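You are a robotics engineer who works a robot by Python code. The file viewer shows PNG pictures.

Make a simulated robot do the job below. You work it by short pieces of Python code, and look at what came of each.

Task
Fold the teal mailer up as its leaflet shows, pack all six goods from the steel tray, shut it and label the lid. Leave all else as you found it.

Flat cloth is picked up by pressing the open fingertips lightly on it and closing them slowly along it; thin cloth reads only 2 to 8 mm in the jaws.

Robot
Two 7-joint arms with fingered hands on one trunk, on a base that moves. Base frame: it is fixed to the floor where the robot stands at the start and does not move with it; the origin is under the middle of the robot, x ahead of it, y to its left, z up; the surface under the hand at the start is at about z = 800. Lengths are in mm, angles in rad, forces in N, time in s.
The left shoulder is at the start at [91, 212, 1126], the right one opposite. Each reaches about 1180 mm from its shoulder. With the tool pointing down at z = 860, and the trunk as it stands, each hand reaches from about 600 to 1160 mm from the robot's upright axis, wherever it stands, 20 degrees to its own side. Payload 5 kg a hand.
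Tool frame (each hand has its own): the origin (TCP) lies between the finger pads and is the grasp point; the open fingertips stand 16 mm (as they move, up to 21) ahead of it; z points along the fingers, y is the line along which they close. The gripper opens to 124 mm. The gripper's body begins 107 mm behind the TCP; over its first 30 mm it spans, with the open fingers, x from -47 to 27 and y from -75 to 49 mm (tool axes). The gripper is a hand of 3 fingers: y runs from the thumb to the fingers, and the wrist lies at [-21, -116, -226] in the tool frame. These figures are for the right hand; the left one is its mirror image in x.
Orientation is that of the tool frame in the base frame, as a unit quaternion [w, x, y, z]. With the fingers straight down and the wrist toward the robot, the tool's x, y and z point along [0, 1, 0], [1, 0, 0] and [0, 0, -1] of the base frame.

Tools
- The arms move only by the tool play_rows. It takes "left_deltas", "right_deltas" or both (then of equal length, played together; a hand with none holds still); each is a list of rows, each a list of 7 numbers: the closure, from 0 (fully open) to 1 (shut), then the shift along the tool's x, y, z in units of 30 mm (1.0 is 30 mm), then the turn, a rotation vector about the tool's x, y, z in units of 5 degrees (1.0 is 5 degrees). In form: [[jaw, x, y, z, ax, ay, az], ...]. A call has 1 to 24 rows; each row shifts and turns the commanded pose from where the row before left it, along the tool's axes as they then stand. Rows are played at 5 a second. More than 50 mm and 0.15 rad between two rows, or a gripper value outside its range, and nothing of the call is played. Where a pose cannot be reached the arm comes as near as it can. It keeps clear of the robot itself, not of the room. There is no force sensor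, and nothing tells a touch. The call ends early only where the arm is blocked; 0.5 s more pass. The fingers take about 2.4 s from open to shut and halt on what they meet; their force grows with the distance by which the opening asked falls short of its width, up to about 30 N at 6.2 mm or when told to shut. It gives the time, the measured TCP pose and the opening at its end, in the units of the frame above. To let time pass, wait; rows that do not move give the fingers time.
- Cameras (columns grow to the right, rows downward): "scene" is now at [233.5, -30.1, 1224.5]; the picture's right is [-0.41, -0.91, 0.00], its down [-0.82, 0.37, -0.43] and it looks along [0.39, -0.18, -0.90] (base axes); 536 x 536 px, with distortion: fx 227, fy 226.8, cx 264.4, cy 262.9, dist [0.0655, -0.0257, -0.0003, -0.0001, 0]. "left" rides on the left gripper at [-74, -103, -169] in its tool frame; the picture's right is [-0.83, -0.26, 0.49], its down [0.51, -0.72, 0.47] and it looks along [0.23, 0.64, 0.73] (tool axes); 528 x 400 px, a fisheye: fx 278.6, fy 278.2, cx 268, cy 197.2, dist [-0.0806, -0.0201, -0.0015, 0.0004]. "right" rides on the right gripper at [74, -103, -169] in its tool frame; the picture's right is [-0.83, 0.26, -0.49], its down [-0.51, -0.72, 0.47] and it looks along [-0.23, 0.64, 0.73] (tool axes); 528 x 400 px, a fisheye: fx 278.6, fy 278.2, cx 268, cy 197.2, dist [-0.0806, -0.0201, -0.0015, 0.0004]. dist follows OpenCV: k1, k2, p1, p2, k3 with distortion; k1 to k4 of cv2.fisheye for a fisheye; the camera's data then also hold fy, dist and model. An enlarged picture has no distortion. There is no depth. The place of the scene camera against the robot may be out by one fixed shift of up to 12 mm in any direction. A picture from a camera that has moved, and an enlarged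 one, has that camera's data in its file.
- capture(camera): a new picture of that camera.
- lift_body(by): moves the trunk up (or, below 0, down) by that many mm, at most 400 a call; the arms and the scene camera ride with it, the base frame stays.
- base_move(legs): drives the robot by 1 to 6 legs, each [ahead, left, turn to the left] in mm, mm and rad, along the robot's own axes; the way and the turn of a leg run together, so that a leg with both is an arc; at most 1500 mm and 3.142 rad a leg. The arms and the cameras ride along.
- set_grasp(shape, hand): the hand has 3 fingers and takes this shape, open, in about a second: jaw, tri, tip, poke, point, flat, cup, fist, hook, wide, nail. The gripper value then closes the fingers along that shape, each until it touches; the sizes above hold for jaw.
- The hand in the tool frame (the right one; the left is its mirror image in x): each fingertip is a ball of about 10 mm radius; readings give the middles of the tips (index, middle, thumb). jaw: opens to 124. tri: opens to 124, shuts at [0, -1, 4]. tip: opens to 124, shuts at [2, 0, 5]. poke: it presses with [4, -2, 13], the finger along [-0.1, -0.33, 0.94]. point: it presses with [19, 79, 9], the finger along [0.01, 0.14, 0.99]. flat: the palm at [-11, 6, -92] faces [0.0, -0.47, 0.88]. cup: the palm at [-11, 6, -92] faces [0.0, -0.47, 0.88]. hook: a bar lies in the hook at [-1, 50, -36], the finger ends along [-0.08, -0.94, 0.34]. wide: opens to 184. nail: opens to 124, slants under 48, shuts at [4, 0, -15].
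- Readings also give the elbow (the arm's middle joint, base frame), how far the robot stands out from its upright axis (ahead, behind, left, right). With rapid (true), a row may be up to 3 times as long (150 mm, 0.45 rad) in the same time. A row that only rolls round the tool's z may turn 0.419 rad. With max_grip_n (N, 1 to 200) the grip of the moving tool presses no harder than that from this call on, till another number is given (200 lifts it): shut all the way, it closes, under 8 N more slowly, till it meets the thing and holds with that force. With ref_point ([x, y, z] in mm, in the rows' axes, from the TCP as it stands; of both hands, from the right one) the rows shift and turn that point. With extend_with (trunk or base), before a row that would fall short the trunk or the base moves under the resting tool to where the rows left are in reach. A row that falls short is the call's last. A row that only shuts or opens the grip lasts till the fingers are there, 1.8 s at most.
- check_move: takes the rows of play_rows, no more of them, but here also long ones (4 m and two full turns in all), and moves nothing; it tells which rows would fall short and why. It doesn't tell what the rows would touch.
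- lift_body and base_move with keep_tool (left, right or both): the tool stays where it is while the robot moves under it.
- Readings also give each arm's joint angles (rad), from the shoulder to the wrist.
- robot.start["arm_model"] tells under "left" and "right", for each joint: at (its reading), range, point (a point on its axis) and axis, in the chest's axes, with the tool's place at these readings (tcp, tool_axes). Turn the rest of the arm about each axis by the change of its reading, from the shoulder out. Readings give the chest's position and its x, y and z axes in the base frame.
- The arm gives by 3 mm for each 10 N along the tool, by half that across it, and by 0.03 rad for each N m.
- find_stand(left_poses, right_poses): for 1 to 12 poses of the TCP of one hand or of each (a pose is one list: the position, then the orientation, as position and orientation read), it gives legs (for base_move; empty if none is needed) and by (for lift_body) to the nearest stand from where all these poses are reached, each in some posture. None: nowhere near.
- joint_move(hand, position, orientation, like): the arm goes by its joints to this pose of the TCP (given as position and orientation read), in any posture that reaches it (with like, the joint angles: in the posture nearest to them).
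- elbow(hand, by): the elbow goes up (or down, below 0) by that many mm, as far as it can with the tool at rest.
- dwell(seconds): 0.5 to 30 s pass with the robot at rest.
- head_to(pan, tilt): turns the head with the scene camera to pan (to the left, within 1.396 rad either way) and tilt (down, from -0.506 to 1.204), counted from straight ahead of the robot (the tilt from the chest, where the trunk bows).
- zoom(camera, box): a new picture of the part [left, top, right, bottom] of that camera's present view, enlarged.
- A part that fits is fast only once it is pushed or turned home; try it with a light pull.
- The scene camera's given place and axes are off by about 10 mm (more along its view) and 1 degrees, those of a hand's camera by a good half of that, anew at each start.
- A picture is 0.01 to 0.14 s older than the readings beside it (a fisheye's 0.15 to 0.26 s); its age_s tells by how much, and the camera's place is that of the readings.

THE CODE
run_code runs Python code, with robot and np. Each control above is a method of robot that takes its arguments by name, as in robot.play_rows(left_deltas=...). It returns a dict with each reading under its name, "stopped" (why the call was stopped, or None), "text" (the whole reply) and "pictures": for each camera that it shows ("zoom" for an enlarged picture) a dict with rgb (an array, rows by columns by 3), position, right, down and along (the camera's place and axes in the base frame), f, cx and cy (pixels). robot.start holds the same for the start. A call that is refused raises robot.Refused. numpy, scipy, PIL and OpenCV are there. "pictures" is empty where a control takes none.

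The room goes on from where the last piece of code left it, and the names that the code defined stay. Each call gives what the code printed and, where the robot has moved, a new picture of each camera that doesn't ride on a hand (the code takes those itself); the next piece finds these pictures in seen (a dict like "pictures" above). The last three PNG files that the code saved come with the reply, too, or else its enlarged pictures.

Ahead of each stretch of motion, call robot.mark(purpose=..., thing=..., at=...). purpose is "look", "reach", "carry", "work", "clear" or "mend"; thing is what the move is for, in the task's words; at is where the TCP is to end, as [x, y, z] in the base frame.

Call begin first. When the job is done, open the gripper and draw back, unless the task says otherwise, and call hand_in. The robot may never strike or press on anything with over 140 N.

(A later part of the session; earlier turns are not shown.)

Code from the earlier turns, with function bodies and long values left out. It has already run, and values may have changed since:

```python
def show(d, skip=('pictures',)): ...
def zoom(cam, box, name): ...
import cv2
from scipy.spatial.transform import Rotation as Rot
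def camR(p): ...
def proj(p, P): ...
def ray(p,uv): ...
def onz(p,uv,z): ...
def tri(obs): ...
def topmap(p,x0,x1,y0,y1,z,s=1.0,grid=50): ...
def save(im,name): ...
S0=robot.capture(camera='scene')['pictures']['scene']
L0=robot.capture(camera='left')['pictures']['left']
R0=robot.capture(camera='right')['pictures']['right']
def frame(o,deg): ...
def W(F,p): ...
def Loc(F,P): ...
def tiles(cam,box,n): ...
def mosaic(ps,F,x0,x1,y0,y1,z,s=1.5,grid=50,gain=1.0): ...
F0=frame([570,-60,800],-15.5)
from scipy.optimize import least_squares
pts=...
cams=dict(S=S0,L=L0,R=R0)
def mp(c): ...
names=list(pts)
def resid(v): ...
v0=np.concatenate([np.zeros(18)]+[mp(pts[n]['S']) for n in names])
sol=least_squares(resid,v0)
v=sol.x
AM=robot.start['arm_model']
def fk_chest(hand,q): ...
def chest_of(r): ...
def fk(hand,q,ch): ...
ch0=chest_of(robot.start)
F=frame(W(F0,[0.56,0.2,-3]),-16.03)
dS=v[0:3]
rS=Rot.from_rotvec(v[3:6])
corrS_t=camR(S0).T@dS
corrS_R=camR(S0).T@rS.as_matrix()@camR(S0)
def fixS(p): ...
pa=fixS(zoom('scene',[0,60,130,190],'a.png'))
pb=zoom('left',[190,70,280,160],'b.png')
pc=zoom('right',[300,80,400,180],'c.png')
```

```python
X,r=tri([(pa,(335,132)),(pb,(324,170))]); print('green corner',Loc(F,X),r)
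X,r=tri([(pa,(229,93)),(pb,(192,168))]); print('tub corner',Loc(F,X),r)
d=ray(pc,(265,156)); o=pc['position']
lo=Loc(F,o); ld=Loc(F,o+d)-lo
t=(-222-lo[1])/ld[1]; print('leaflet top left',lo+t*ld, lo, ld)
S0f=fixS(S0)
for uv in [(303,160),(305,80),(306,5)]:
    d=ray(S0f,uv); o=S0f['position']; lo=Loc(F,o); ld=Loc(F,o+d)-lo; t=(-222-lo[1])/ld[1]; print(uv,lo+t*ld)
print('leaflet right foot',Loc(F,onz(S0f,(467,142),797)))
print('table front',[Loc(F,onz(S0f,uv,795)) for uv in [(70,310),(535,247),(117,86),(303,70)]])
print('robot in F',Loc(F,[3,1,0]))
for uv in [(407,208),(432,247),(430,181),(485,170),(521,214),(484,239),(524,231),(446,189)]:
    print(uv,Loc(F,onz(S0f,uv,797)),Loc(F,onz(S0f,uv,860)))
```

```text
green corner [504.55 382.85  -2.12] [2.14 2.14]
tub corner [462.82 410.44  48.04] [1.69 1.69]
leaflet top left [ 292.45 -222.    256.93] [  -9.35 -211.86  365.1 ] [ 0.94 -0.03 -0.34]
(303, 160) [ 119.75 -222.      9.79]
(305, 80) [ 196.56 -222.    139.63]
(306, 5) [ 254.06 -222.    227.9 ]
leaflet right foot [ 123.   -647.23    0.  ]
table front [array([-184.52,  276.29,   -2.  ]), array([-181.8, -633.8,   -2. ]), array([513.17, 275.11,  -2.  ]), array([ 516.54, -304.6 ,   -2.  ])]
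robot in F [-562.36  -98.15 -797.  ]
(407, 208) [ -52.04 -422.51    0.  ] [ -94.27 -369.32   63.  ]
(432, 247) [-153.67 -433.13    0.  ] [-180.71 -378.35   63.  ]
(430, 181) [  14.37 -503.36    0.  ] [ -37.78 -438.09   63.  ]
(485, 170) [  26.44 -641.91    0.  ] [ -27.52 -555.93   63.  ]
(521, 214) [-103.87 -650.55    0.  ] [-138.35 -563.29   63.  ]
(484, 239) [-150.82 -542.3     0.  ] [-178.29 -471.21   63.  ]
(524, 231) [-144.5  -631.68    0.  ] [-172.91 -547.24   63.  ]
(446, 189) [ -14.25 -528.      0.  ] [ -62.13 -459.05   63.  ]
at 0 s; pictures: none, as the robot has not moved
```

```python
def unit(a): a=np.array(a,float); return a/np.linalg.norm(a)
def RF(F): return np.stack([F['ex'],F['ey'],[0,0,1.]],1)
def ori(z,y):
    z=unit(z); y=np.array(y,float); y=unit(y-z*(y@z)); return np.stack([np.cross(y,z),y,z],1)
def Rx(d): return Rot.from_euler('x',d,degrees=True).as_matrix()
def Ry(d): return Rot.from_euler('y',d,degrees=True).as_matrix()
def Rz(d): return Rot.from_euler('z',d,degrees=True).as_matrix()
D0=ori([0,0,-1],[1,0,0])
def ik(hand,p,R,ch,q0,it=60,center=0.0):
    rg=np.array(AM[hand]['range']); q=np.array(q0,float); mid=rg.mean(1); half=(rg[:,1]-rg[:,0])/2
    for i in range(it):
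        pp,RR,P,A=fk(hand,q,ch)
        e=np.concatenate([(p-pp)/300,Rot.from_matrix(R@RR.T).as_rotvec()])
        J=np.vstack([np.cross(A,pp-P).T/300,A.T])
        Ji=J.T@np.linalg.inv(J@J.T+1e-3*np.eye(6))
        dq=Ji@e
        if center and i<it-8:
            u=(q-mid)/half; dq+=(np.eye(7)-np.linalg.pinv(J)@J)@(-center*u**5)
        n=np.abs(dq).max()
        if n>0.3: dq*=0.3/n
        q=np.clip(q+dq,rg[:,0],rg[:,1])
        if not center and np.linalg.norm(e)<1e-3: break
    pp,RR,P,A=fk(hand,q,ch)
    err=np.linalg.norm(p-pp)+300*np.linalg.norm(Rot.from_matrix(R@RR.T).as_rotvec())
    return q,err,np.minimum(q-rg[:,0],rg[:,1]-q).min(),P
keys={
 'hold_R':('right',[-45,-30,15],Rz(90)@D0),
 'hold_L':('left',[-45,30,15],Rz(-90)@D0),
 'front_L':('left',[-145,70,10],D0),
 'notch_L':('left',[200,150,10],Rz(-70)@D0),
 'notch_Lup':('left',[50,150,120],Ry(-70)@Rz(-80)@D0),
 'ear_L':('left',[0,180,45],Rx(-45)@D0),
 'ear_R':('right',[0,-180,45],Rx(45)@D0),
 'side_L':('left',[0,280,10],Rz(-90)@D0),
 'side_R':('right',[0,-280,10],Rz(90)@D0),
 'side_R2':('right',[0,-120,170],Rz(90)@D0),
 'dust_L':('left',[80,170,180],Rx(-60)@D0),
 'tuck_R':('right',[80,0,300],Ry(-30)@D0),
}
def chest_at(bx,by,lift):  # in F coords, robot facing +x
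    return np.array([bx+72,by,1136+lift-797.]),ch0[1]
for lift in [0,120,240]:
  for bx in [-560,-650,-740]:
    out=[]
    for k,(h,p,R) in keys.items():
        q,err,m,P=ik(h,np.array(p,float),R,chest_at(bx,0,lift),robot.start[h+'_joint angles'],70,0.5)
        out.append(f"{k}:{'X' if err>3 else ''}{m:.2f}/{P[3][2]:.0f}")
    print(lift,bx,' '.join(out))
```

```text
0 -560 hold_R:X0.00/245 hold_L:0.26/169 front_L:X0.00/252 notch_L:0.81/169 notch_Lup:X0.00/162 ear_L:0.13/79 ear_R:0.13/198 side_L:0.45/205 side_R:X0.00/75 side_R2:X0.00/125 dust_L:0.28/76 tuck_R:0.12/473
0 -650 hold_R:X0.00/185 hold_L:0.49/169 front_L:X0.00/248 notch_L:0.78/171 notch_Lup:0.17/139 ear_L:0.33/67 ear_R:0.33/209 side_L:0.68/196 side_R:X0.00/98 side_R2:X0.00/152 dust_L:0.50/70 tuck_R:0.31/443
0 -740 hold_R:X0.00/160 hold_L:0.74/170 front_L:0.16/239 notch_L:0.72/186 notch_Lup:0.38/133 ear_L:0.55/59 ear_R:0.55/219 side_L:0.64/194 side_R:X0.00/127 side_R2:X0.00/184 dust_L:0.75/72 tuck_R:0.35/429
120 -560 hold_R:X0.00/443 hold_L:0.35/211 front_L:X0.00/-15 notch_L:0.90/220 notch_Lup:0.11/224 ear_L:0.26/118 ear_R:0.26/239 side_L:0.54/267 side_R:X0.00/208 side_R2:X0.00/263 dust_L:0.35/119 tuck_R:0.08/552
120 -650 hold_R:X0.00/308 hold_L:0.57/217 front_L:0.08/165 notch_L:0.85/224 notch_Lup:0.29/208 ear_L:0.45/109 ear_R:0.45/275 side_L:0.77/256 side_R:X0.00/204 side_R2:X0.00/258 dust_L:0.57/116 tuck_R:0.17/519
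120 -740 hold_R:X0.00/255 hold_L:0.82/221 front_L:0.26/213 notch_L:0.80/246 notch_Lup:0.50/207 ear_L:0.66/106 ear_R:0.66/310 side_L:0.71/252 side_R:X0.00/217 side_R2:X0.00/269 dust_L:0.81/123 tuck_R:0.17/503
240 -560 hold_R:0.02/585 hold_L:0.51/261 front_L:0.14/128 notch_L:0.97/274 notch_Lup:0.32/274 ear_L:0.46/202 ear_R:0.46/313 side_L:0.69/323 side_R:X0.00/313 side_R2:X0.00/408 dust_L:0.49/186 tuck_R:0.00/637
240 -650 hold_R:X0.00/395 hold_L:0.73/268 front_L:0.27/128 notch_L:0.90/285 notch_Lup:0.48/264 ear_L:0.63/185 ear_R:0.63/342 side_L:0.83/312 side_R:X0.00/297 side_R2:X0.00/368 dust_L:0.70/183 tuck_R:X0.00/608
240 -740 hold_R:X0.00/333 hold_L:0.91/276 front_L:0.43/168 notch_L:0.59/328 notch_Lup:0.68/266 ear_L:0.84/181 ear_R:0.84/396 side_L:0.76/309 side_R:X0.00/305 side_R2:X0.00/359 dust_L:0.93/193 tuck_R:X0.00/585
at 0 s; pictures: none, as the robot has not moved
```

```python
ST=dict(robot.start)
def upd(r):
    global ST
    ST={k:v for k,v in r.items() if k!='pictures'}
    if r.get('stopped'): print('STOPPED:',r['stopped'])
    return r
robot.mark(purpose='reach',thing='teal mailer',at=[706,181,1119])
r=upd(robot.lift_body(by=200))
print(r['text'])
```

```text
clock: 3.0
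left_position: [705.5, 182.2, 1117.7]
left_orientation: [0.0, 0.707, 0.707, -0.001]
left_width: 123.6
left_shape: jaw
left_fingertips: [[-9.4, 71.1, 3.9], [15.8, 71.2, 4.7], [-0.6, -72.5, 1.5]]
left_joint angles: [1.044, 0.489, -0.407, 2.03, 0.515, -1.881, 0.579]
left_elbow: [358.4, 424.1, 1037.9]
right_position: [609.0, -336.2, 1192.6]
right_orientation: [0.0, 0.707, 0.707, -0.002]
right_width: 123.9
right_shape: jaw
right_fingertips: [[9.4, 70.4, 4.2], [-15.4, 72.2, 5.2], [-0.7, -71.8, 2.2]]
right_joint angles: [1.223, 1.197, -0.595, 2.203, -2.032, 1.559, -2.346]
right_elbow: [215.6, -651.1, 1237.7]
trunk travel left (down, up): [-517.0, 47.0]
robot x, y, heading: [3.4, 1.4, -0.003]
stands out: [801.0, 260.0, 513.0, 743.0]
chest position: [23.5, 0.1, 1335.9]
chest axes: [[0.9553, 0.0001, -0.2955], [-0.0001, 1.0, 0.0001], [0.2955, -0.0001, 0.9553]]
head pan, tilt: [-0.426, 1.127]
at 3 s; pictures: scene
```

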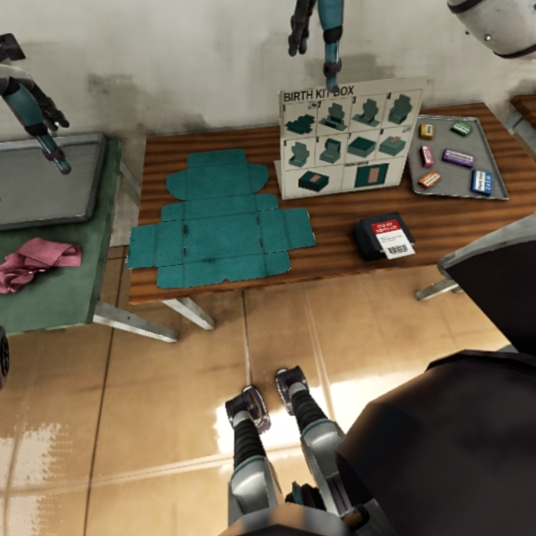

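```python
S1=fixS(robot.capture(camera='scene')['pictures']['scene'])
print(S1['position'],S1['along'])
pl=fixS(zoom('scene',[275,70,435,205],'a.png'))
pt=fixS(zoom('scene',[405,105,515,205],'b.png'))
# rectified leaflet
T=[fixS(p) for p in tiles('scene',[275,75,435,200],55)]
o=W(F,[117,-222,5]); up=unit(W(F,[292,-222,257])-o); rt=-F['ey']
s=2.6; A,B=np.meshgrid(np.arange(-10,440,1/s),np.arange(320,-15,-1/s))
P=o+A[...,None]*rt+B[...,None]*up
out=np.zeros(A.shape+(3,),np.uint8); best=np.full(A.shape,-1e9)
for p in T:
    uv=proj(p,P).astype(np.float32); h,w=p['rgb'].shape[:2]
    m=np.minimum(np.minimum(uv[...,0],w-1-uv[...,0]),np.minimum(uv[...,1],h-1-uv[...,1]))
    im=cv2.remap(p['rgb'],uv[...,0],uv[...,1],cv2.INTER_CUBIC); k=(m>0)&(m>best); out[k]=im[k]; best[k]=m[k]
save(np.clip(out*1.3,0,255).astype(np.uint8),'c.png')
```

```text
[ 150.97  -31.74 1440.7 ] [ 0.39 -0.16 -0.91]
at 3 s; pictures: a.png, b.png, c.png
```

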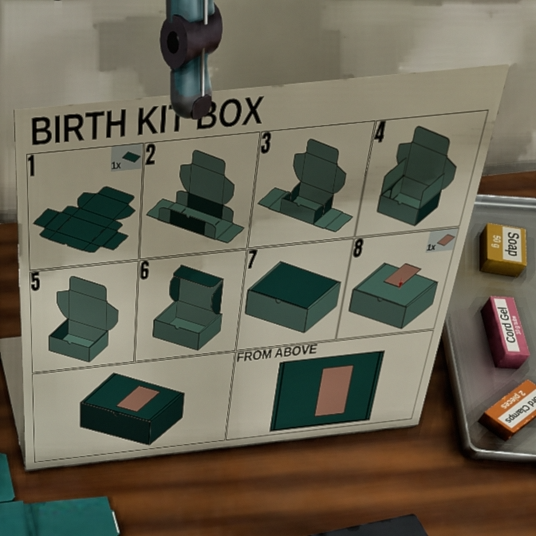

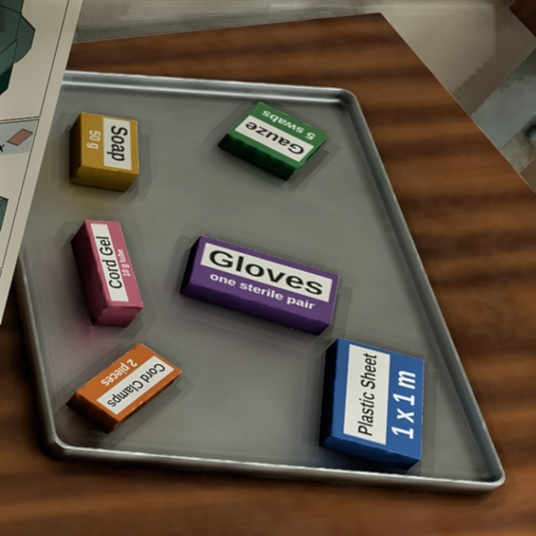

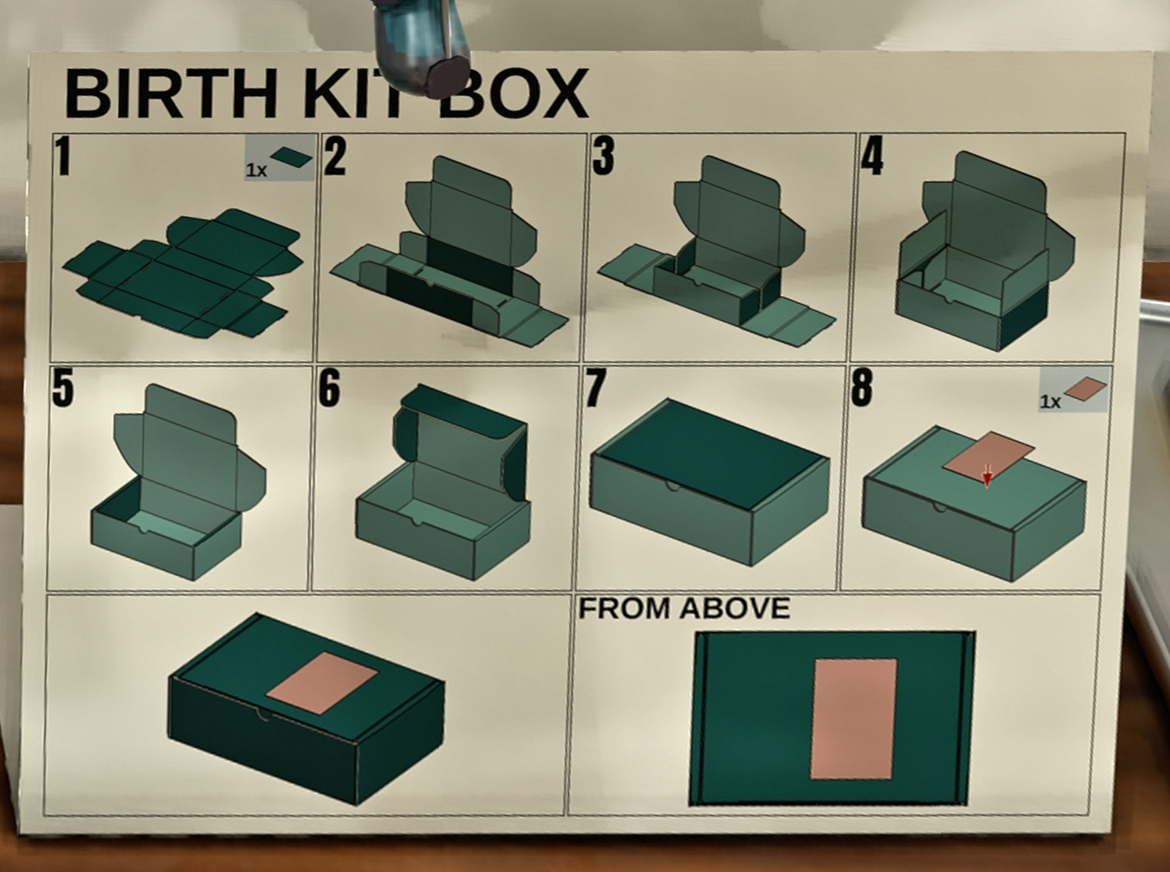

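```python
ch1=chest_of(ST)
qRalt=[1.223,1.197,-0.595,2.203,-2.032+np.pi,-1.559,-2.346+np.pi]
q0s={'left':ST['left_joint angles'],'right':qRalt}
def chest_at(bx,by): return np.array([bx+20,by,1336-797.]),ch1[1]
for bx in [-560,-620,-680,-740]:
    out=[]
    for k,(h,p,R) in keys.items():
        q,err,m,P=ik(h,np.array(p,float),R,chest_at(bx,0),q0s[h],70,0.5)
        out.append(f"{k}:{'X' if err>3 else ''}{m:.2f}/{P[3][2]:.0f}")
    print(bx,' '.join(out))
TT=[fixS(p) for p in tiles('scene',[340,105,520,270],60)]
save(mosaic(TT,F,-220,420,-1080,-380,25,1.5,50,1.3),'a.png')
TB=[fixS(p) for p in tiles('scene',[120,140,330,300],70)]
save(mosaic(TB,F,-220,440,-330,330,0,1.6,50,1.5),'b.png')
```

```text
-560 hold_R:0.57/257 hold_L:0.58/249 front_L:0.14/80 notch_L:0.92/260 notch_Lup:0.34/245 ear_L:0.49/159 ear_R:0.49/300 side_L:0.76/299 side_R:0.76/308 side_R2:0.52/362 dust_L:0.56/159 tuck_R:0.21/150
-620 hold_R:0.72/260 hold_L:0.73/253 front_L:0.24/102 notch_L:0.89/270 notch_Lup:0.46/242 ear_L:0.62/153 ear_R:0.62/277 side_L:0.80/294 side_R:0.81/298 side_R2:0.68/360 dust_L:0.70/161 tuck_R:0.35/240
-680 hold_R:0.89/263 hold_L:0.89/258 front_L:0.35/145 notch_L:0.76/293 notch_Lup:0.59/245 ear_L:0.76/152 ear_R:0.76/252 side_L:0.75/292 side_R:0.76/295 side_R2:0.77/360 dust_L:0.87/168 tuck_R:0.49/277
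-740 hold_R:0.88/267 hold_L:0.87/264 front_L:0.48/176 notch_L:X0.09/384 notch_Lup:0.74/253 ear_L:0.92/157 ear_R:0.91/228 side_L:0.70/295 side_R:0.71/296 side_R2:0.73/363 dust_L:0.91/182 tuck_R:0.63/296
at 3 s; pictures: a.png, b.png
```

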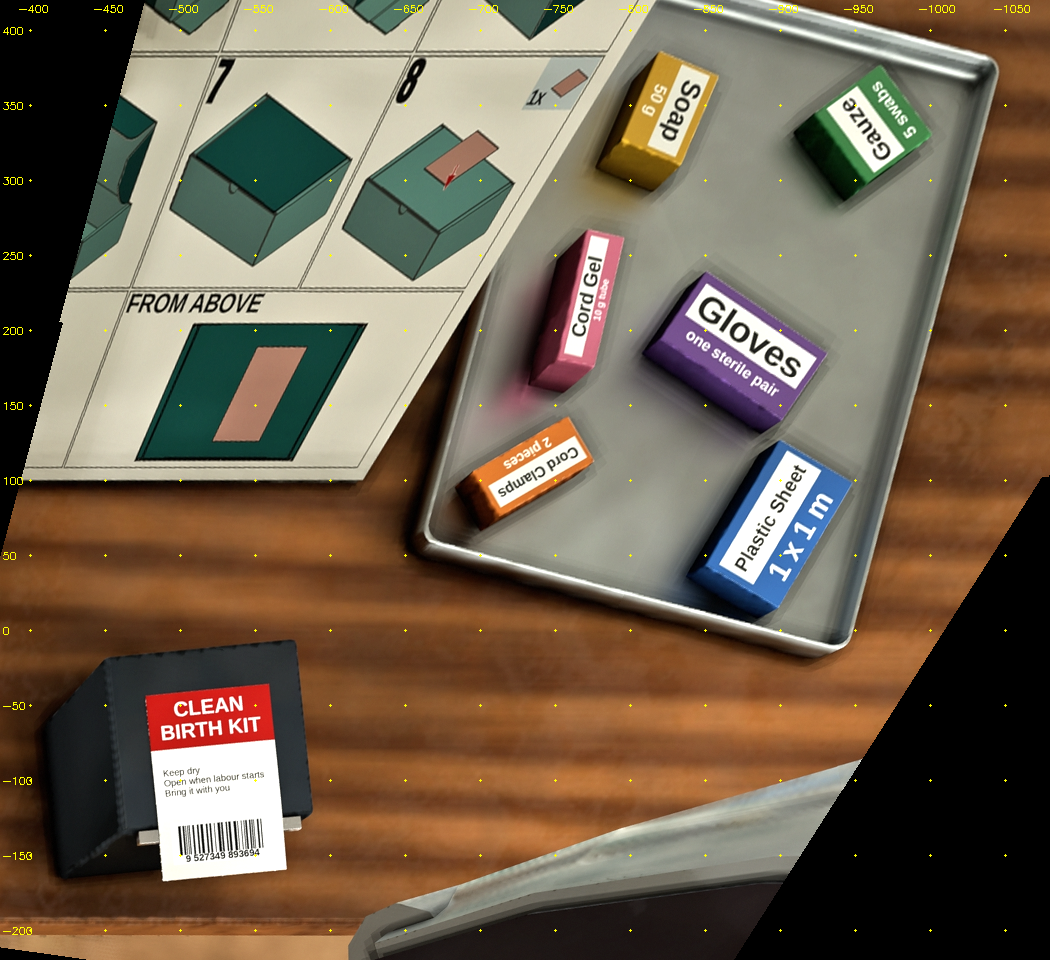

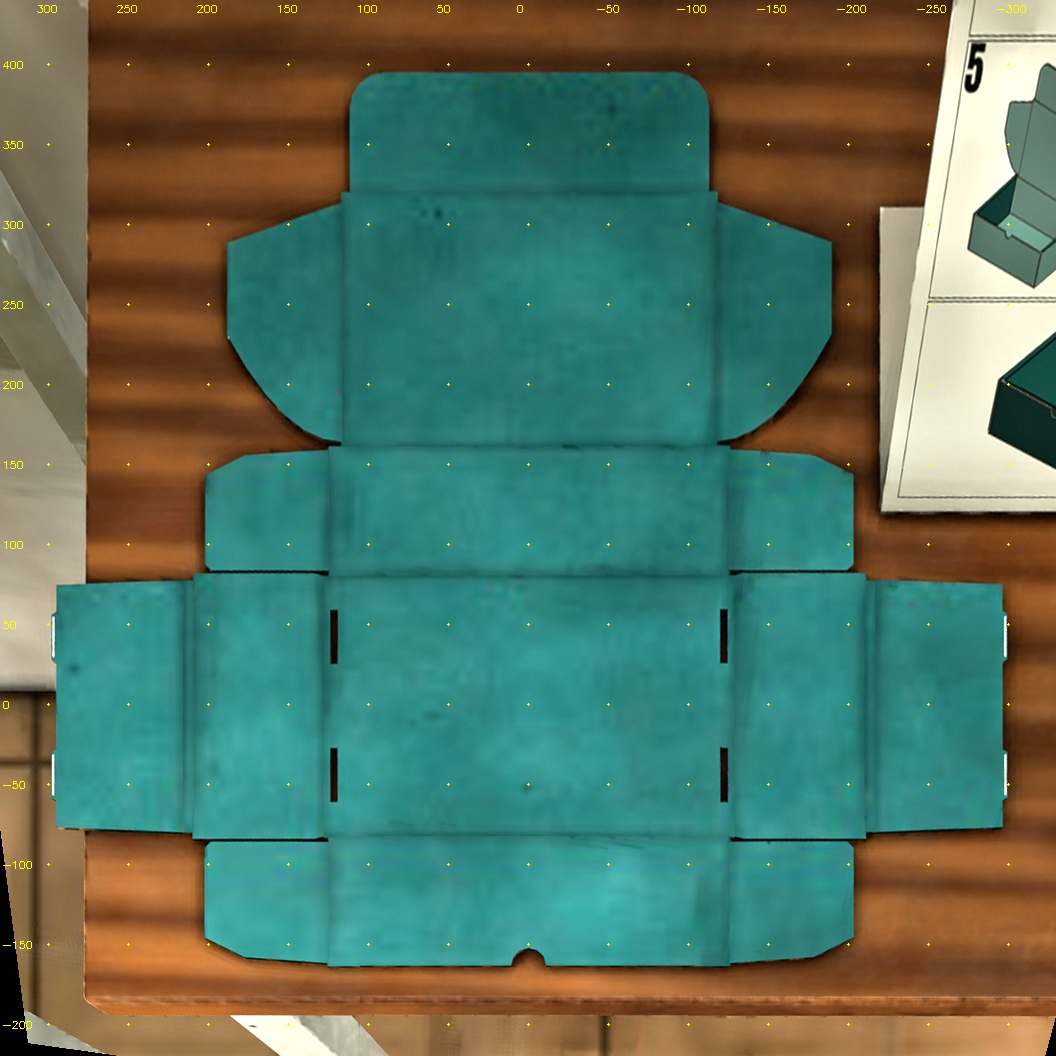

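```python
def leg_to(xy,heading):
    x,y,h=ST['robot x, y, heading']; d=np.array(xy[:2])-[x,y]
    c,s=np.cos(h),np.sin(h); d=np.array([c*d[0]+s*d[1],-s*d[0]+c*d[1]]); th=heading-h
    if abs(th)<1e-4: return [float(d[0]),float(d[1]),0.0]
    V=np.array([[np.sin(th),-(1-np.cos(th))],[1-np.cos(th),np.sin(th)]])/th
    u=np.linalg.solve(V,d); return [float(u[0]),float(u[1]),float(th)]
leg=leg_to(W(F,[-650,0,0]),np.radians(F['deg'])); print(leg)
robot.mark(purpose='reach',thing='teal mailer',at=[670,100,1118])
r=upd(robot.base_move(legs=[leg])); print(r['text'])
print(Loc(F,ST['robot x, y, heading'][:2]+[0]),Loc(F,ST['left_position']),Loc(F,ST['right_position']))
```

```text
[-73.84171102309658, 109.19644199389063, -0.27677627909469105]
clock: 5.3
left_position: [669.4, 101.9, 1117.8]
left_orientation: [0.0, 0.798, 0.603, -0.001]
left_width: 123.6
left_shape: jaw
left_fingertips: [[-9.4, 71.1, 3.9], [15.8, 71.2, 4.7], [-0.6, -72.5, 1.5]]
left_joint angles: [1.044, 0.489, -0.407, 2.03, 0.515, -1.88, 0.579]
left_elbow: [398.8, 429.8, 1039.7]
right_position: [435.3, -370.4, 1194.4]
right_orientation: [-0.001, 0.797, 0.603, -0.001]
right_width: 123.9
right_shape: jaw
right_fingertips: [[9.4, 70.4, 4.2], [-15.4, 72.2, 5.2], [-0.7, -71.8, 2.2]]
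right_joint angles: [1.223, 1.197, -0.595, 2.204, -2.032, 1.56, -2.346]
right_elbow: [-29.4, -562.2, 1236.4]
trunk travel left (down, up): [-515.0, 49.0]
robot x, y, heading: [-56.7, 116.9, -0.275]
stands out: [800.0, 260.0, 512.0, 744.0]
chest position: [-35.9, 112.4, 1336.2]
chest axes: [[0.9195, -0.2602, -0.2947], [0.2723, 0.9622, 0.0002], [0.2835, -0.0804, 0.9556]]
head pan, tilt: [-0.426, 1.127]
[-651.74   -3.24 -797.  ] [ 50.27 182.85 320.8 ] [ -44.31 -335.73  397.4 ]
at 5 s; pictures: scene
```

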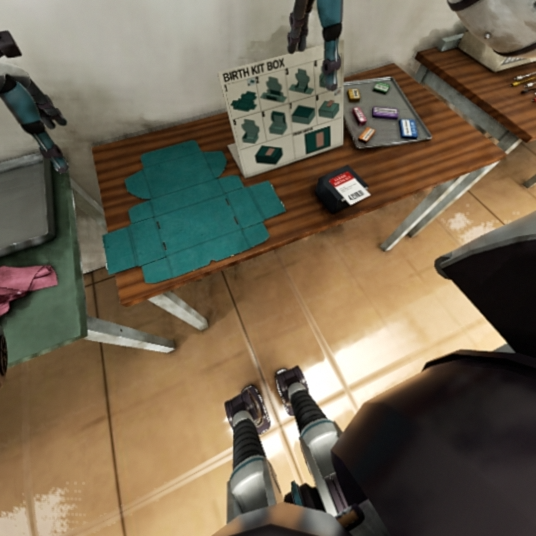

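```python
from scipy.spatial.transform import Slerp
def q2R(q): return Rot.from_quat([q[1],q[2],q[3],q[0]]).as_matrix()
def R2q(R):
    x,y,z,w=Rot.from_matrix(R).as_quat(); return [float(w),float(x),float(y),float(z)]
def meas(h): return np.array(ST[h+'_position'],float), q2R(ST[h+'_orientation'])
def measF(h):
    p,R=meas(h); return Loc(F,p),RF(F).T@R
def chF():
    c,C=chest_of(ST); return Loc(F,c),RF(F).T@C
def tips(h):
    p,R=measF(h); return p+np.array(ST[h+'_fingertips'])@R.T
q1=np.array(ST['right_joint angles'])
for tgt in [[15,-43,150],[-20,-70,220]]:
    q2,err,m,P=ik('right',np.array(tgt,float),Rz(90)@D0,chF(),qRalt,90,0.5)
    print(q2,err,m,P[3])
    for t in np.linspace(0,1,9):
        p,R,P,A=fk('right',q1+(q2-q1)*t,chF()); print('  ',p,R[:,2],P[3],P[5])
```

```text
[ 1.33  0.67 -1.14  1.68  1.58 -1.18 -0.73] 6.699144136042544e-13 0.8281337449199817 [-263.29 -483.6   341.79]
   [ -44.83 -334.84  396.36] [-0. -0. -1.] [-436.52 -650.82  440.33] [-160.07 -356.18  622.27]
   [ -64.41 -179.42  411.92] [-0.23  0.58 -0.78] [-411.9  -636.2   423.52] [-125.54 -344.94  595.31]
   [-71.08 -83.73 502.51] [-0.38  0.91 -0.18] [-387.85 -619.55  407.92] [ -93.07 -329.1   566.32]
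   [-16.09 -66.93 598.99] [-0.21  0.84  0.49] [-364.52 -600.99  393.57] [ -63.17 -308.9   535.77]
   [ 94.3  -99.69 620.25] [0.29 0.5  0.81] [-342.05 -580.61  380.53] [ -36.27 -284.71  504.16]
   [ 200.   -130.84  531.91] [0.82 0.15 0.56] [-320.58 -558.56  368.81] [ -12.7  -257.02  471.92]
   [ 230.69 -125.63  370.88] [ 0.99 -0.04 -0.1 ] [-300.21 -534.95  358.45] [   7.3  -226.38  439.5 ]
   [157.74 -86.25 219.43] [ 0.66 -0.04 -0.75] [-281.08 -509.91  349.44] [  23.62 -193.44  407.26]
   [ 15. -43. 150.] [-0. -0. -1.] [-263.29 -483.6   341.79] [  36.27 -158.85  375.57]
[ 1.41  0.78 -1.15  1.83  1.66 -1.21 -0.65] 4.206977519228038e-13 0.6832616838192371 [-277.33 -524.94  384.37]
   [ -44.83 -334.84  396.36] [-0. -0. -1.] [-436.52 -650.82  440.33] [-160.07 -356.18  622.27]
   [ -72.02 -178.37  418.52] [-0.22  0.58 -0.79] [-415.48 -639.21  428.87] [-133.69 -344.06  601.57]
   [-88.66 -83.22 516.18] [-0.39  0.9  -0.18] [-394.54 -626.29  418.68] [-108.62 -328.73  580.09]
   [-43.5  -67.54 621.63] [-0.23  0.84  0.5 ] [-373.83 -612.12  409.76] [ -85.16 -310.41  558.05]
   [  60.15 -101.15  654.08] [0.27 0.5  0.82] [-353.45 -596.77  402.14] [ -63.55 -289.38  535.63]
   [ 163.33 -133.38  577.74] [0.81 0.16 0.57] [-333.51 -580.3   395.8 ] [ -44.   -266.    513.03]
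   [ 194.42 -131.48  427.37] [ 1.   -0.01 -0.1 ] [-314.11 -562.79  390.74] [ -26.63 -240.66  490.4 ]
   [122.43 -99.95 283.88] [ 0.67 -0.01 -0.75] [-295.35 -544.31  386.94] [ -11.54 -213.8   467.87]
   [-20. -70. 220.] [-0. -0. -1.] [-277.33 -524.94  384.37] [   1.27 -185.86  445.57]
at 5 s; pictures: none, as the robot has not moved
```

```python
tgt=np.array([0,-55,200.]); Rh=Rz(90)@D0
q2,err,m,P=ik('right',tgt,Rh,chF(),qRalt,90,0.5)
robot.mark(purpose='reach',thing='teal mailer',at=W(F,[15,-43,12]).tolist())
try:
    r=upd(robot.joint_move(hand='right',position=W(F,tgt).tolist(),orientation=R2q(RF(F)@Rh),like=q2.tolist())); print(r['text'])
except robot.Refused as e: print('refused',e)
print(measF('right'))
```

```text
clock: 11.6
left_position: [669.4, 102.1, 1117.9]
left_orientation: [0.0, 0.798, 0.603, -0.001]
left_width: 123.6
left_shape: jaw
left_fingertips: [[-9.4, 71.1, 3.9], [15.8, 71.2, 4.7], [-0.6, -72.5, 1.5]]
left_joint angles: [1.042, 0.489, -0.407, 2.028, 0.515, -1.878, 0.579]
left_elbow: [399.1, 428.0, 1041.7]
right_position: [555.0, -111.8, 996.4]
right_orientation: [-0.001, 0.138, 0.99, -0.001]
right_width: 124.0
right_shape: jaw
right_fingertips: [[9.4, 70.4, 4.2], [-15.4, 72.2, 5.2], [-0.7, -71.8, 2.2]]
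right_joint angles: [1.363, 0.71, -1.11, 1.754, 1.613, -1.229, -0.681]
right_elbow: [174.5, -466.2, 1158.5]
trunk travel left (down, up): [-515.0, 49.0]
robot x, y, heading: [-56.7, 116.9, -0.275]
stands out: [800.0, 260.0, 513.0, 593.0]
chest position: [-35.1, 113.8, 1336.6]
chest axes: [[0.92, -0.2604, -0.2929], [0.2724, 0.9622, 0.0], [0.2818, -0.0798, 0.9561]]
head pan, tilt: [-0.426, 1.127]
(array([ -0.67, -54.13, 199.4 ]), array([[-1., -0., -0.],
       [-0.,  1., -0.],
       [ 0., -0., -1.]]))
at 12 s; pictures: scene
```

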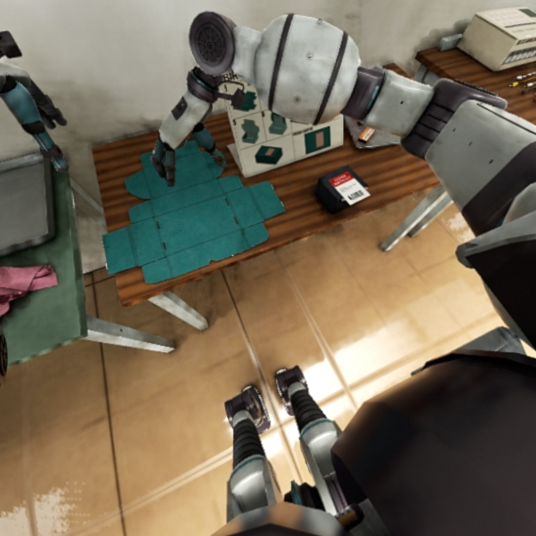

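```python
robot.mark(purpose='reach',thing='front wall of the teal mailer',at=W(F,[-145,95,10]).tolist())
r=upd(robot.set_grasp(shape='nail',hand='left')); print(ST['left_width'],ST['left_fingertips'],ST['left_position'])
def planemap(ps,o,a,b,ar,br,s=3,grid=20,gain=1.3):
    A,B=np.meshgrid(np.arange(ar[0],ar[1],1/s),np.arange(br[0],br[1],1/s))
    P=o+A[...,None]*a+B[...,None]*b
    out=np.zeros(A.shape+(3,),np.uint8); best=np.full(A.shape,-1e9)
    for p in ps:
        uv=proj(p,P).astype(np.float32); h,w=p['rgb'].shape[:2]
        m=np.minimum(np.minimum(uv[...,0],w-1-uv[...,0]),np.minimum(uv[...,1],h-1-uv[...,1]))
        im=cv2.remap(p['rgb'],uv[...,0],uv[...,1],cv2.INTER_CUBIC); k=(m>0)&(m>best); out[k]=im[k]; best[k]=m[k]
    out=np.clip(out*gain,0,255).astype(np.uint8)
    for x in np.arange(np.ceil(ar[0]/grid)*grid,ar[1],grid):
        c=int(round((x-ar[0])*s)); cv2.putText(out,str(int(x)),(c-10,10),0,0.33,(255,255,0),1)
        for y in np.arange(np.ceil(br[0]/grid)*grid,br[1],grid):
            rr=int(round((y-br[0])*s)); cv2.circle(out,(c,rr),1,(255,255,0),-1); cv2.putText(out,str(int(y)),(0,rr+4),0,0.33,(255,255,0),1)
    return out
T=[fixS(p) for p in tiles('scene',[135,0,275,200],70)]
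p,R=meas('right')
save(planemap(T,p,R[:,1],R[:,2],(-200,120),(-280,40),2.6),'a.png')
L1=robot.capture(camera='left')['pictures']['left']; save(L1['rgb'],'b.png')
R1=robot.capture(camera='right')['pictures']['right']; save(R1['rgb'],'c.png')
```

```text
115.9 [[0.4, 70.9, 3.5], [12.7, -3.9, -55.0], [-0.6, -72.5, 1.5]] [669.3, 102.1, 1118.0]
at 18 s; pictures: scene, a.png, b.png, c.png
```

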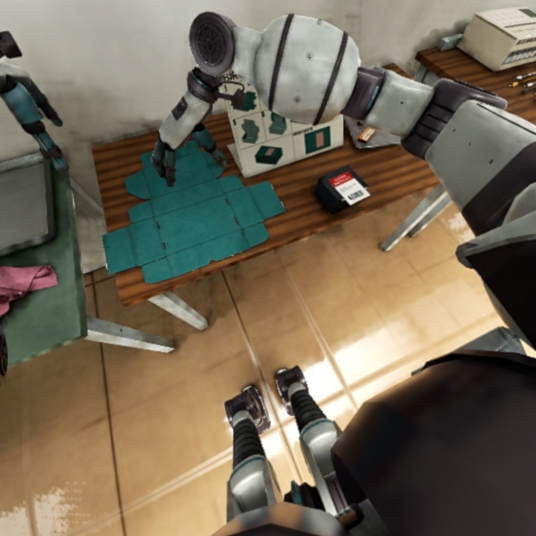

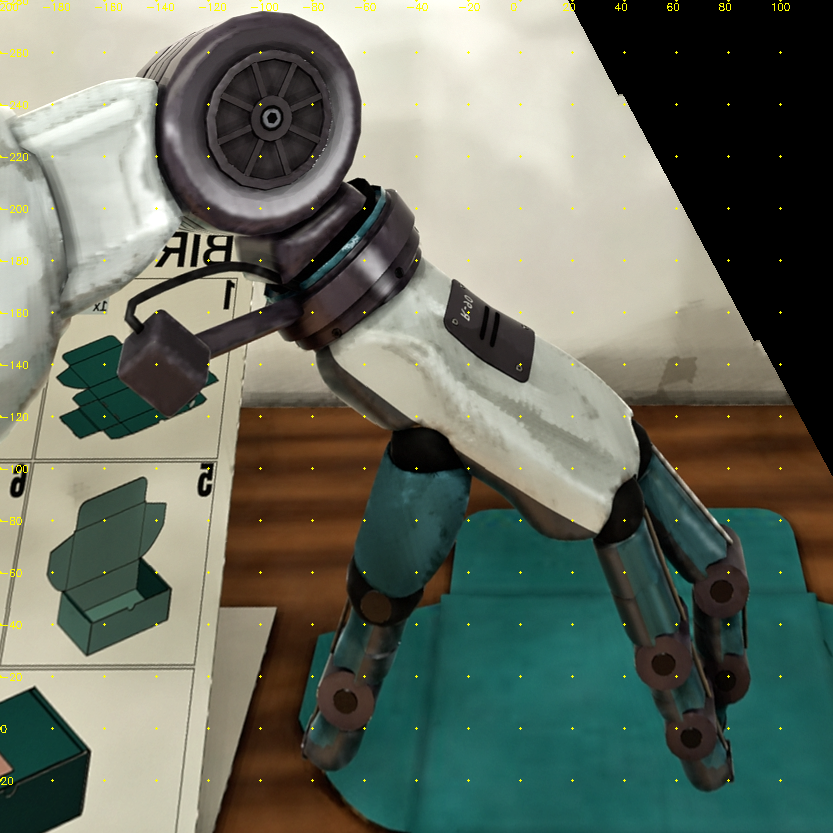

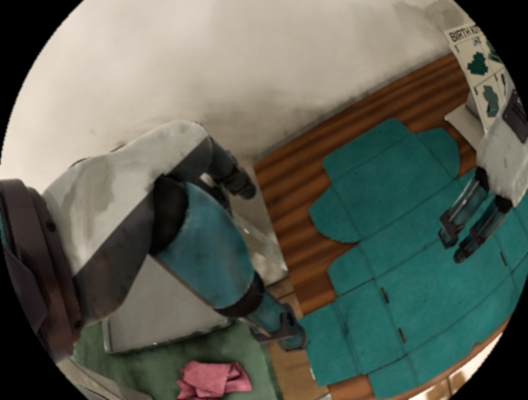

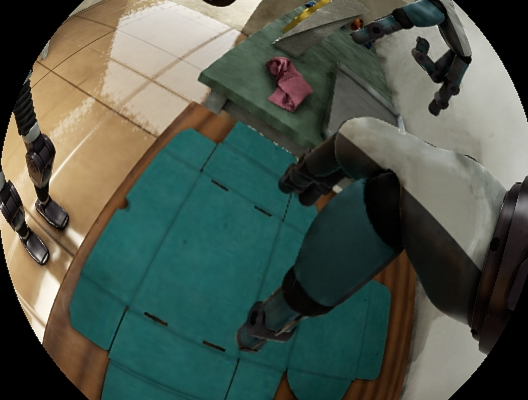

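```python
CMD={}; JAW={'left':0.0,'right':0.0}
def sync(h): CMD[h]=meas(h)
CMD['left']=meas('left'); CMD['right']=(W(F,tgt),RF(F)@Rh)
def cmdF(h): return Loc(F,CMD[h][0]),RF(F).T@CMD[h][1]
def seg(a,b,n=None,vmax=42,wmax=0.13,ease=False):
    # a,b = (p,R,jaw) in F; returns list of poses
    pa,Ra,ja=a; pb,Rb,jb=b; pa=np.array(pa,float); pb=np.array(pb,float)
    w=Rot.from_matrix(Ra.T@Rb).as_rotvec()
    if n is None: n=max(1,int(np.ceil(max(np.linalg.norm(pb-pa)/vmax,np.linalg.norm(w)/wmax))))
    out=[]
    for i in range(1,n+1):
        t=i/n
        if ease: t=0.25*t+0.75*(1-(1-t)**2) if ease=='out' else t*t*(3-2*t)*0.5+0.5*t
        out.append((pa+(pb-pa)*t,Ra@Rot.from_rotvec(w*t).as_matrix(),ja+(jb-ja)*t))
    return out
def cur(h): p,R=cmdF(h); return (p,R,JAW[h])
def path(h,*wps,start=None,**kw):
    a=start or cur(h); out=[]
    for w in wps:
        n=w[3] if len(w)>3 else None
        b=(np.array(w[0],float) if w[0] is not None else a[0], w[1] if w[1] is not None else a[1], w[2] if len(w)>2 and w[2] is not None else a[2])
        out+=seg(a,b,n,**kw); a=b
    return out
def torows(h,poses,start=None):
    p,R=start or CMD[h]; rows=[]
    for pf,Rf,j in poses:
        p2=W(F,pf); R2=RF(F)@Rf
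        d=R.T@(p2-p)/30; w=np.degrees(Rot.from_matrix(R.T@R2).as_rotvec())/5
        rows.append([float(np.clip(j,0,1))]+[float(x) for x in d]+[float(x) for x in w]); p,R=p2,R2
    return rows,(p,R)
def report():
    for h in ['left','right']:
        p,R=measF(h); pc,Rc=cmdF(h)
        print(h,'at',p,'off',p-pc,'rot off',np.degrees(Rot.from_matrix(R@Rc.T).as_rotvec()),'w',ST[h+'_width'],'q',np.array(ST[h+'_joint angles']),'elb',Loc(F,ST[h+'_elbow']).round())
        print('   tips',tips(h).round(1).tolist())
def check(L=None,R=None):
    kw={}
    n=max(len(L or []),len(R or []))
    for h,P in (('left',L),('right',R)):
        if P:
            P=P+[P[-1]]*(n-len(P))
            if n>24: P=[P[int(round(i))] for i in np.linspace(0,n-1,24)]
            kw[h+'_deltas']=torows(h,P)[0]
    t=robot.check_move(**kw)['text']; print(t); return t
def play(L=None,R=None,quiet=False,**opt):
    n=max(len(L or []),len(R or [])); PP={}
    for h,P in (('left',L),('right',R)):
        if P: PP[h]=P+[P[-1]]*(n-len(P))
    for h,P in PP.items():
        rows=np.array(torows(h,P)[0])
        assert np.linalg.norm(rows[:,1:4],axis=1).max()*30<=50 and np.radians(np.linalg.norm(rows[:,4:6] if 0 else rows[:,4:7],axis=1).max()*5)<=0.1495 or opt.pop('nocheck',False),(h,np.linalg.norm(rows[:,1:4],axis=1).max()*30,np.radians(np.linalg.norm(rows[:,4:7],axis=1).max()*5))
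    k=int(np.ceil(n/24)); step=int(np.ceil(n/k))
    for i in range(0,n,step):
        kw={}; ends={}
        for h,P in PP.items():
            kw[h+'_deltas'],ends[h]=torows(h,P[i:i+step])
        r=upd(robot.play_rows(**kw,**opt))
        for h in PP: CMD[h]=ends[h]; JAW[h]=kw[h+'_deltas'][-1][0]
        extra=[l for l in r['text'].split('\n') if not any(l.startswith(s) for s in ('clock','left_','right_','trunk t','robot x','stands','chest','head'))]
        if extra: print('TEXT:',extra)
        if r.get('stopped'):
            for h in PP: sync(h)
            break
    if not quiet: print('t',ST['clock']); report()
    return r
def mark(purpose,thing,at): robot.mark(purpose=purpose,thing=thing,at=[float(x) for x in W(F,at)])
Rhold=Rx(1.2)@Rz(90)@D0
PR=path('right',([15,-43,22],Rhold,0,8),ease='out')
PL=path('left',([-140,100,50],D0,0.62,12),ease='out')
check(PL,PR)
```

```text
every row is in reach
left fingertips at the last pose, as now bent (base frame): [[532.0, 55.0, 844.0], [464.0, 88.0, 904.0], [395.0, 94.0, 846.0]]
right fingertips at the last pose, as now bent (base frame): [[584.0, -34.0, 816.0], [608.0, -40.0, 815.0], [553.0, -174.0, 815.0]]
at 21 s; pictures: scene
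```

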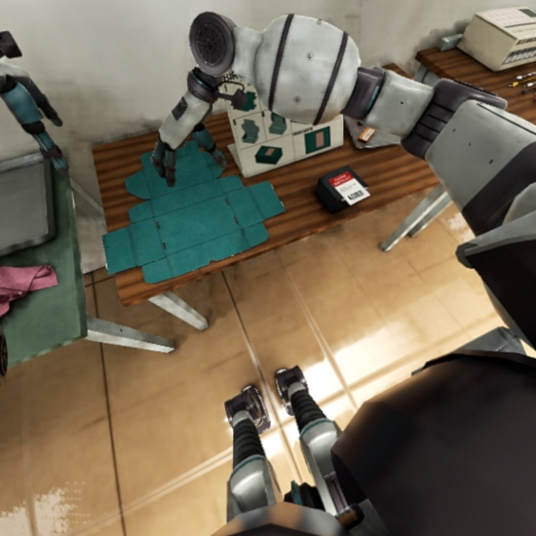

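```python
PL=path('left',([-140,100,50],D0,0.66,12),ease='out')
mark('reach','front wall of the teal mailer',[-140,100,50])
play(PL,PR)
def cap(c):
    p=robot.capture(camera=c)['pictures'][c]
    return fixS(p) if c=='scene' else p
def zoomat(cam,Pf,half,name=None,base=None):
    b=base or cap(cam); u=proj(b,W(F,Pf)); Wd,Hd=(536,536) if cam=='scene' else (528,400)
    l=int(np.clip(u[0]-half,0,Wd-2*half)); t=int(np.clip(u[1]-half,0,Hd-2*half))
    p=robot.zoom(camera=cam,box=[l,t,l+2*half,t+2*half])['pictures']['zoom']
    if cam=='scene': p=fixS(p)
    if name: save(p['rgb'],name)
    return p
print(ST['left_fingertips'])
za=zoomat('left',[-150,100,50],70,'a.png')
zb=zoomat('right',[-140,100,50],70,'b.png')
zc=zoomat('scene',[-60,30,40],70,'c.png')
```

```text
TEXT: ["left joints allow a turn about the tool's z of: [4.538, -1.571]", "right joints allow a turn about the tool's z of: [2.443, -2.443]"]
t 23.9
left at [-139.27   99.46   50.1 ] off [ 0.73 -0.54  0.1 ] rot off [-0.   -0.    0.18] w 40.4 q [ 0.44  0.54 -0.64  2.28  0.07 -1.57  0.81] elb [-523.  435.  119.]
   tips [[-111.7, 95.4, 66.1], [-142.3, 112.4, 107.9], [-168.8, 96.4, 67.0]]
right at [ 14.   -44.72  21.9 ] off [-1.   -1.72 -0.1 ] rot off [-0.18  0.14  0.27] w 124.0 q [ 1.19  0.63 -1.18  1.54  1.54 -1.05 -0.9 ] elb [-286. -464.  287.]
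   tips [[4.3, 25.7, 19.0], [29.0, 27.6, 18.0], [15.0, -116.5, 18.4]]
[[-4.2, 27.6, -16.0], [12.9, -3.0, -57.8], [-3.0, -29.5, -16.9]]
at 24 s; pictures: scene, a.png, b.png, c.png
```

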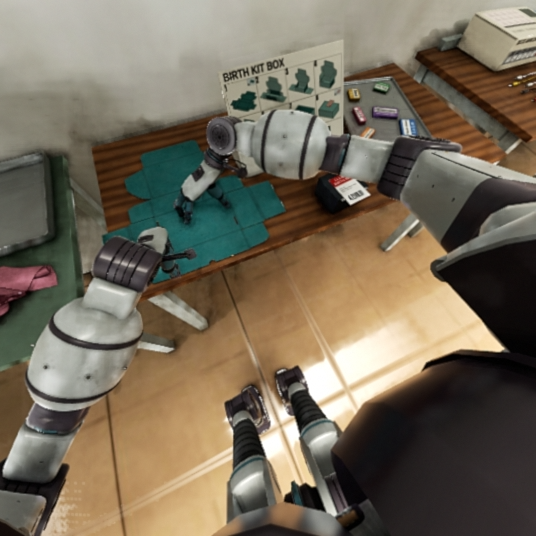

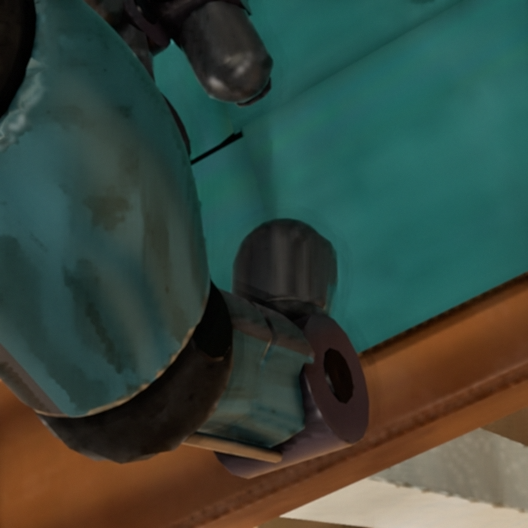

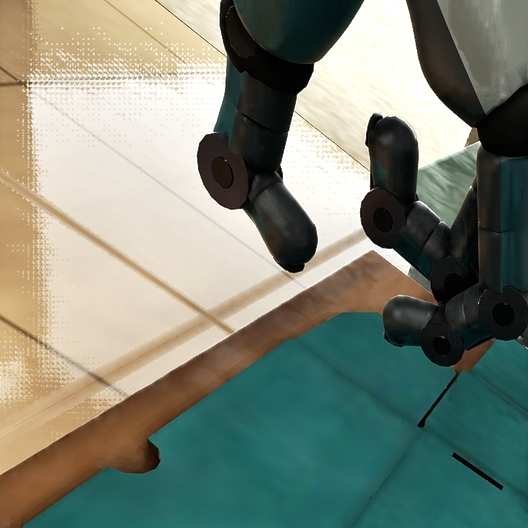

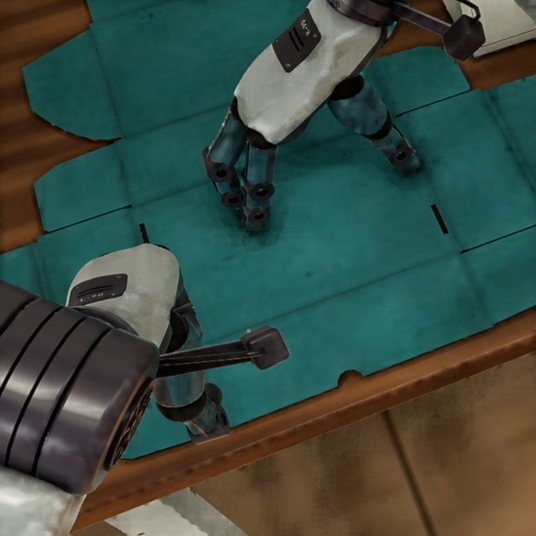

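```python
p,R=meas('left')
zb2=zoomat('right',[-140,96,66],40)
o=p+R[:,0]*(-3)
im=planemap([zb,zb2],o,R[:,1],R[:,2],(-80,80),(-90,20),7,10,2.2)
for t in ST['left_fingertips']:
    cv2.circle(im,(int((t[1]+80)*7),int((t[2]+90)*7)),70,(255,0,0),1)
save(im,'a.png')
```

```text
at 24 s; pictures: a.png
```

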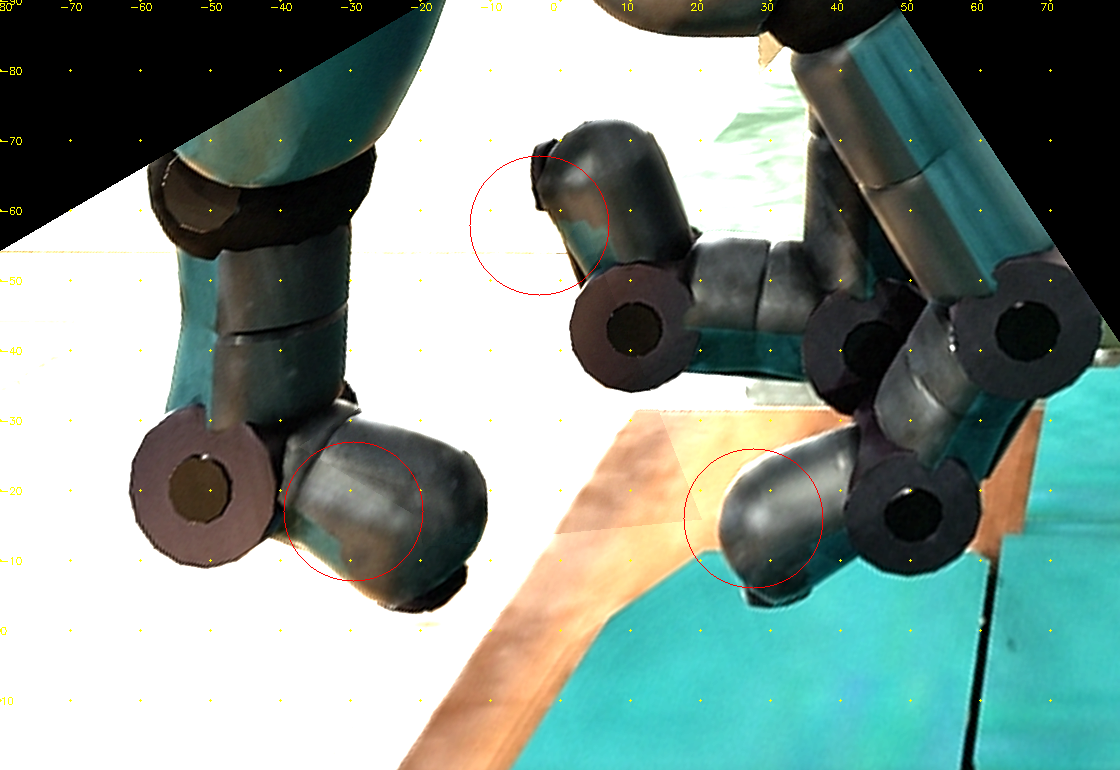

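```python
mark('work','hold the base of the teal mailer down',[15,-43,10])
play(None,path('right',([15,-43,11],Rhold,0,3)))
print(ST['right_fingertips'])
```

```text
TEXT: ["right joints allow a turn about the tool's z of: [2.618, -2.443]"]
t 24.8
left at [-140.88   98.9    50.8 ] off [-0.88 -1.1   0.8 ] rot off [-0.07 -0.09  0.18] w 42.2 q [ 0.44  0.54 -0.64  2.28  0.07 -1.57  0.81] elb [-523.  435.  119.]
   tips [[-109.8, 95.9, 64.8], [-144.8, 111.4, 108.2], [-173.3, 96.3, 66.4]]
right at [ 14.83 -42.19  17.8 ] off [-0.17  0.81  6.8 ] rot off [ 0.66 -0.09  0.16] w 123.0 q [ 1.18  0.62 -1.17  1.53  1.55 -1.04 -0.92] elb [-285. -465.  287.]
   tips [[5.2, 28.3, 15.9], [28.9, 28.4, 16.6], [14.7, -115.2, 14.1]]
[[9.4, 70.4, 4.2], [-14.3, 70.5, 3.5], [0.3, -73.1, 1.3]]
at 25 s; pictures: scene
```

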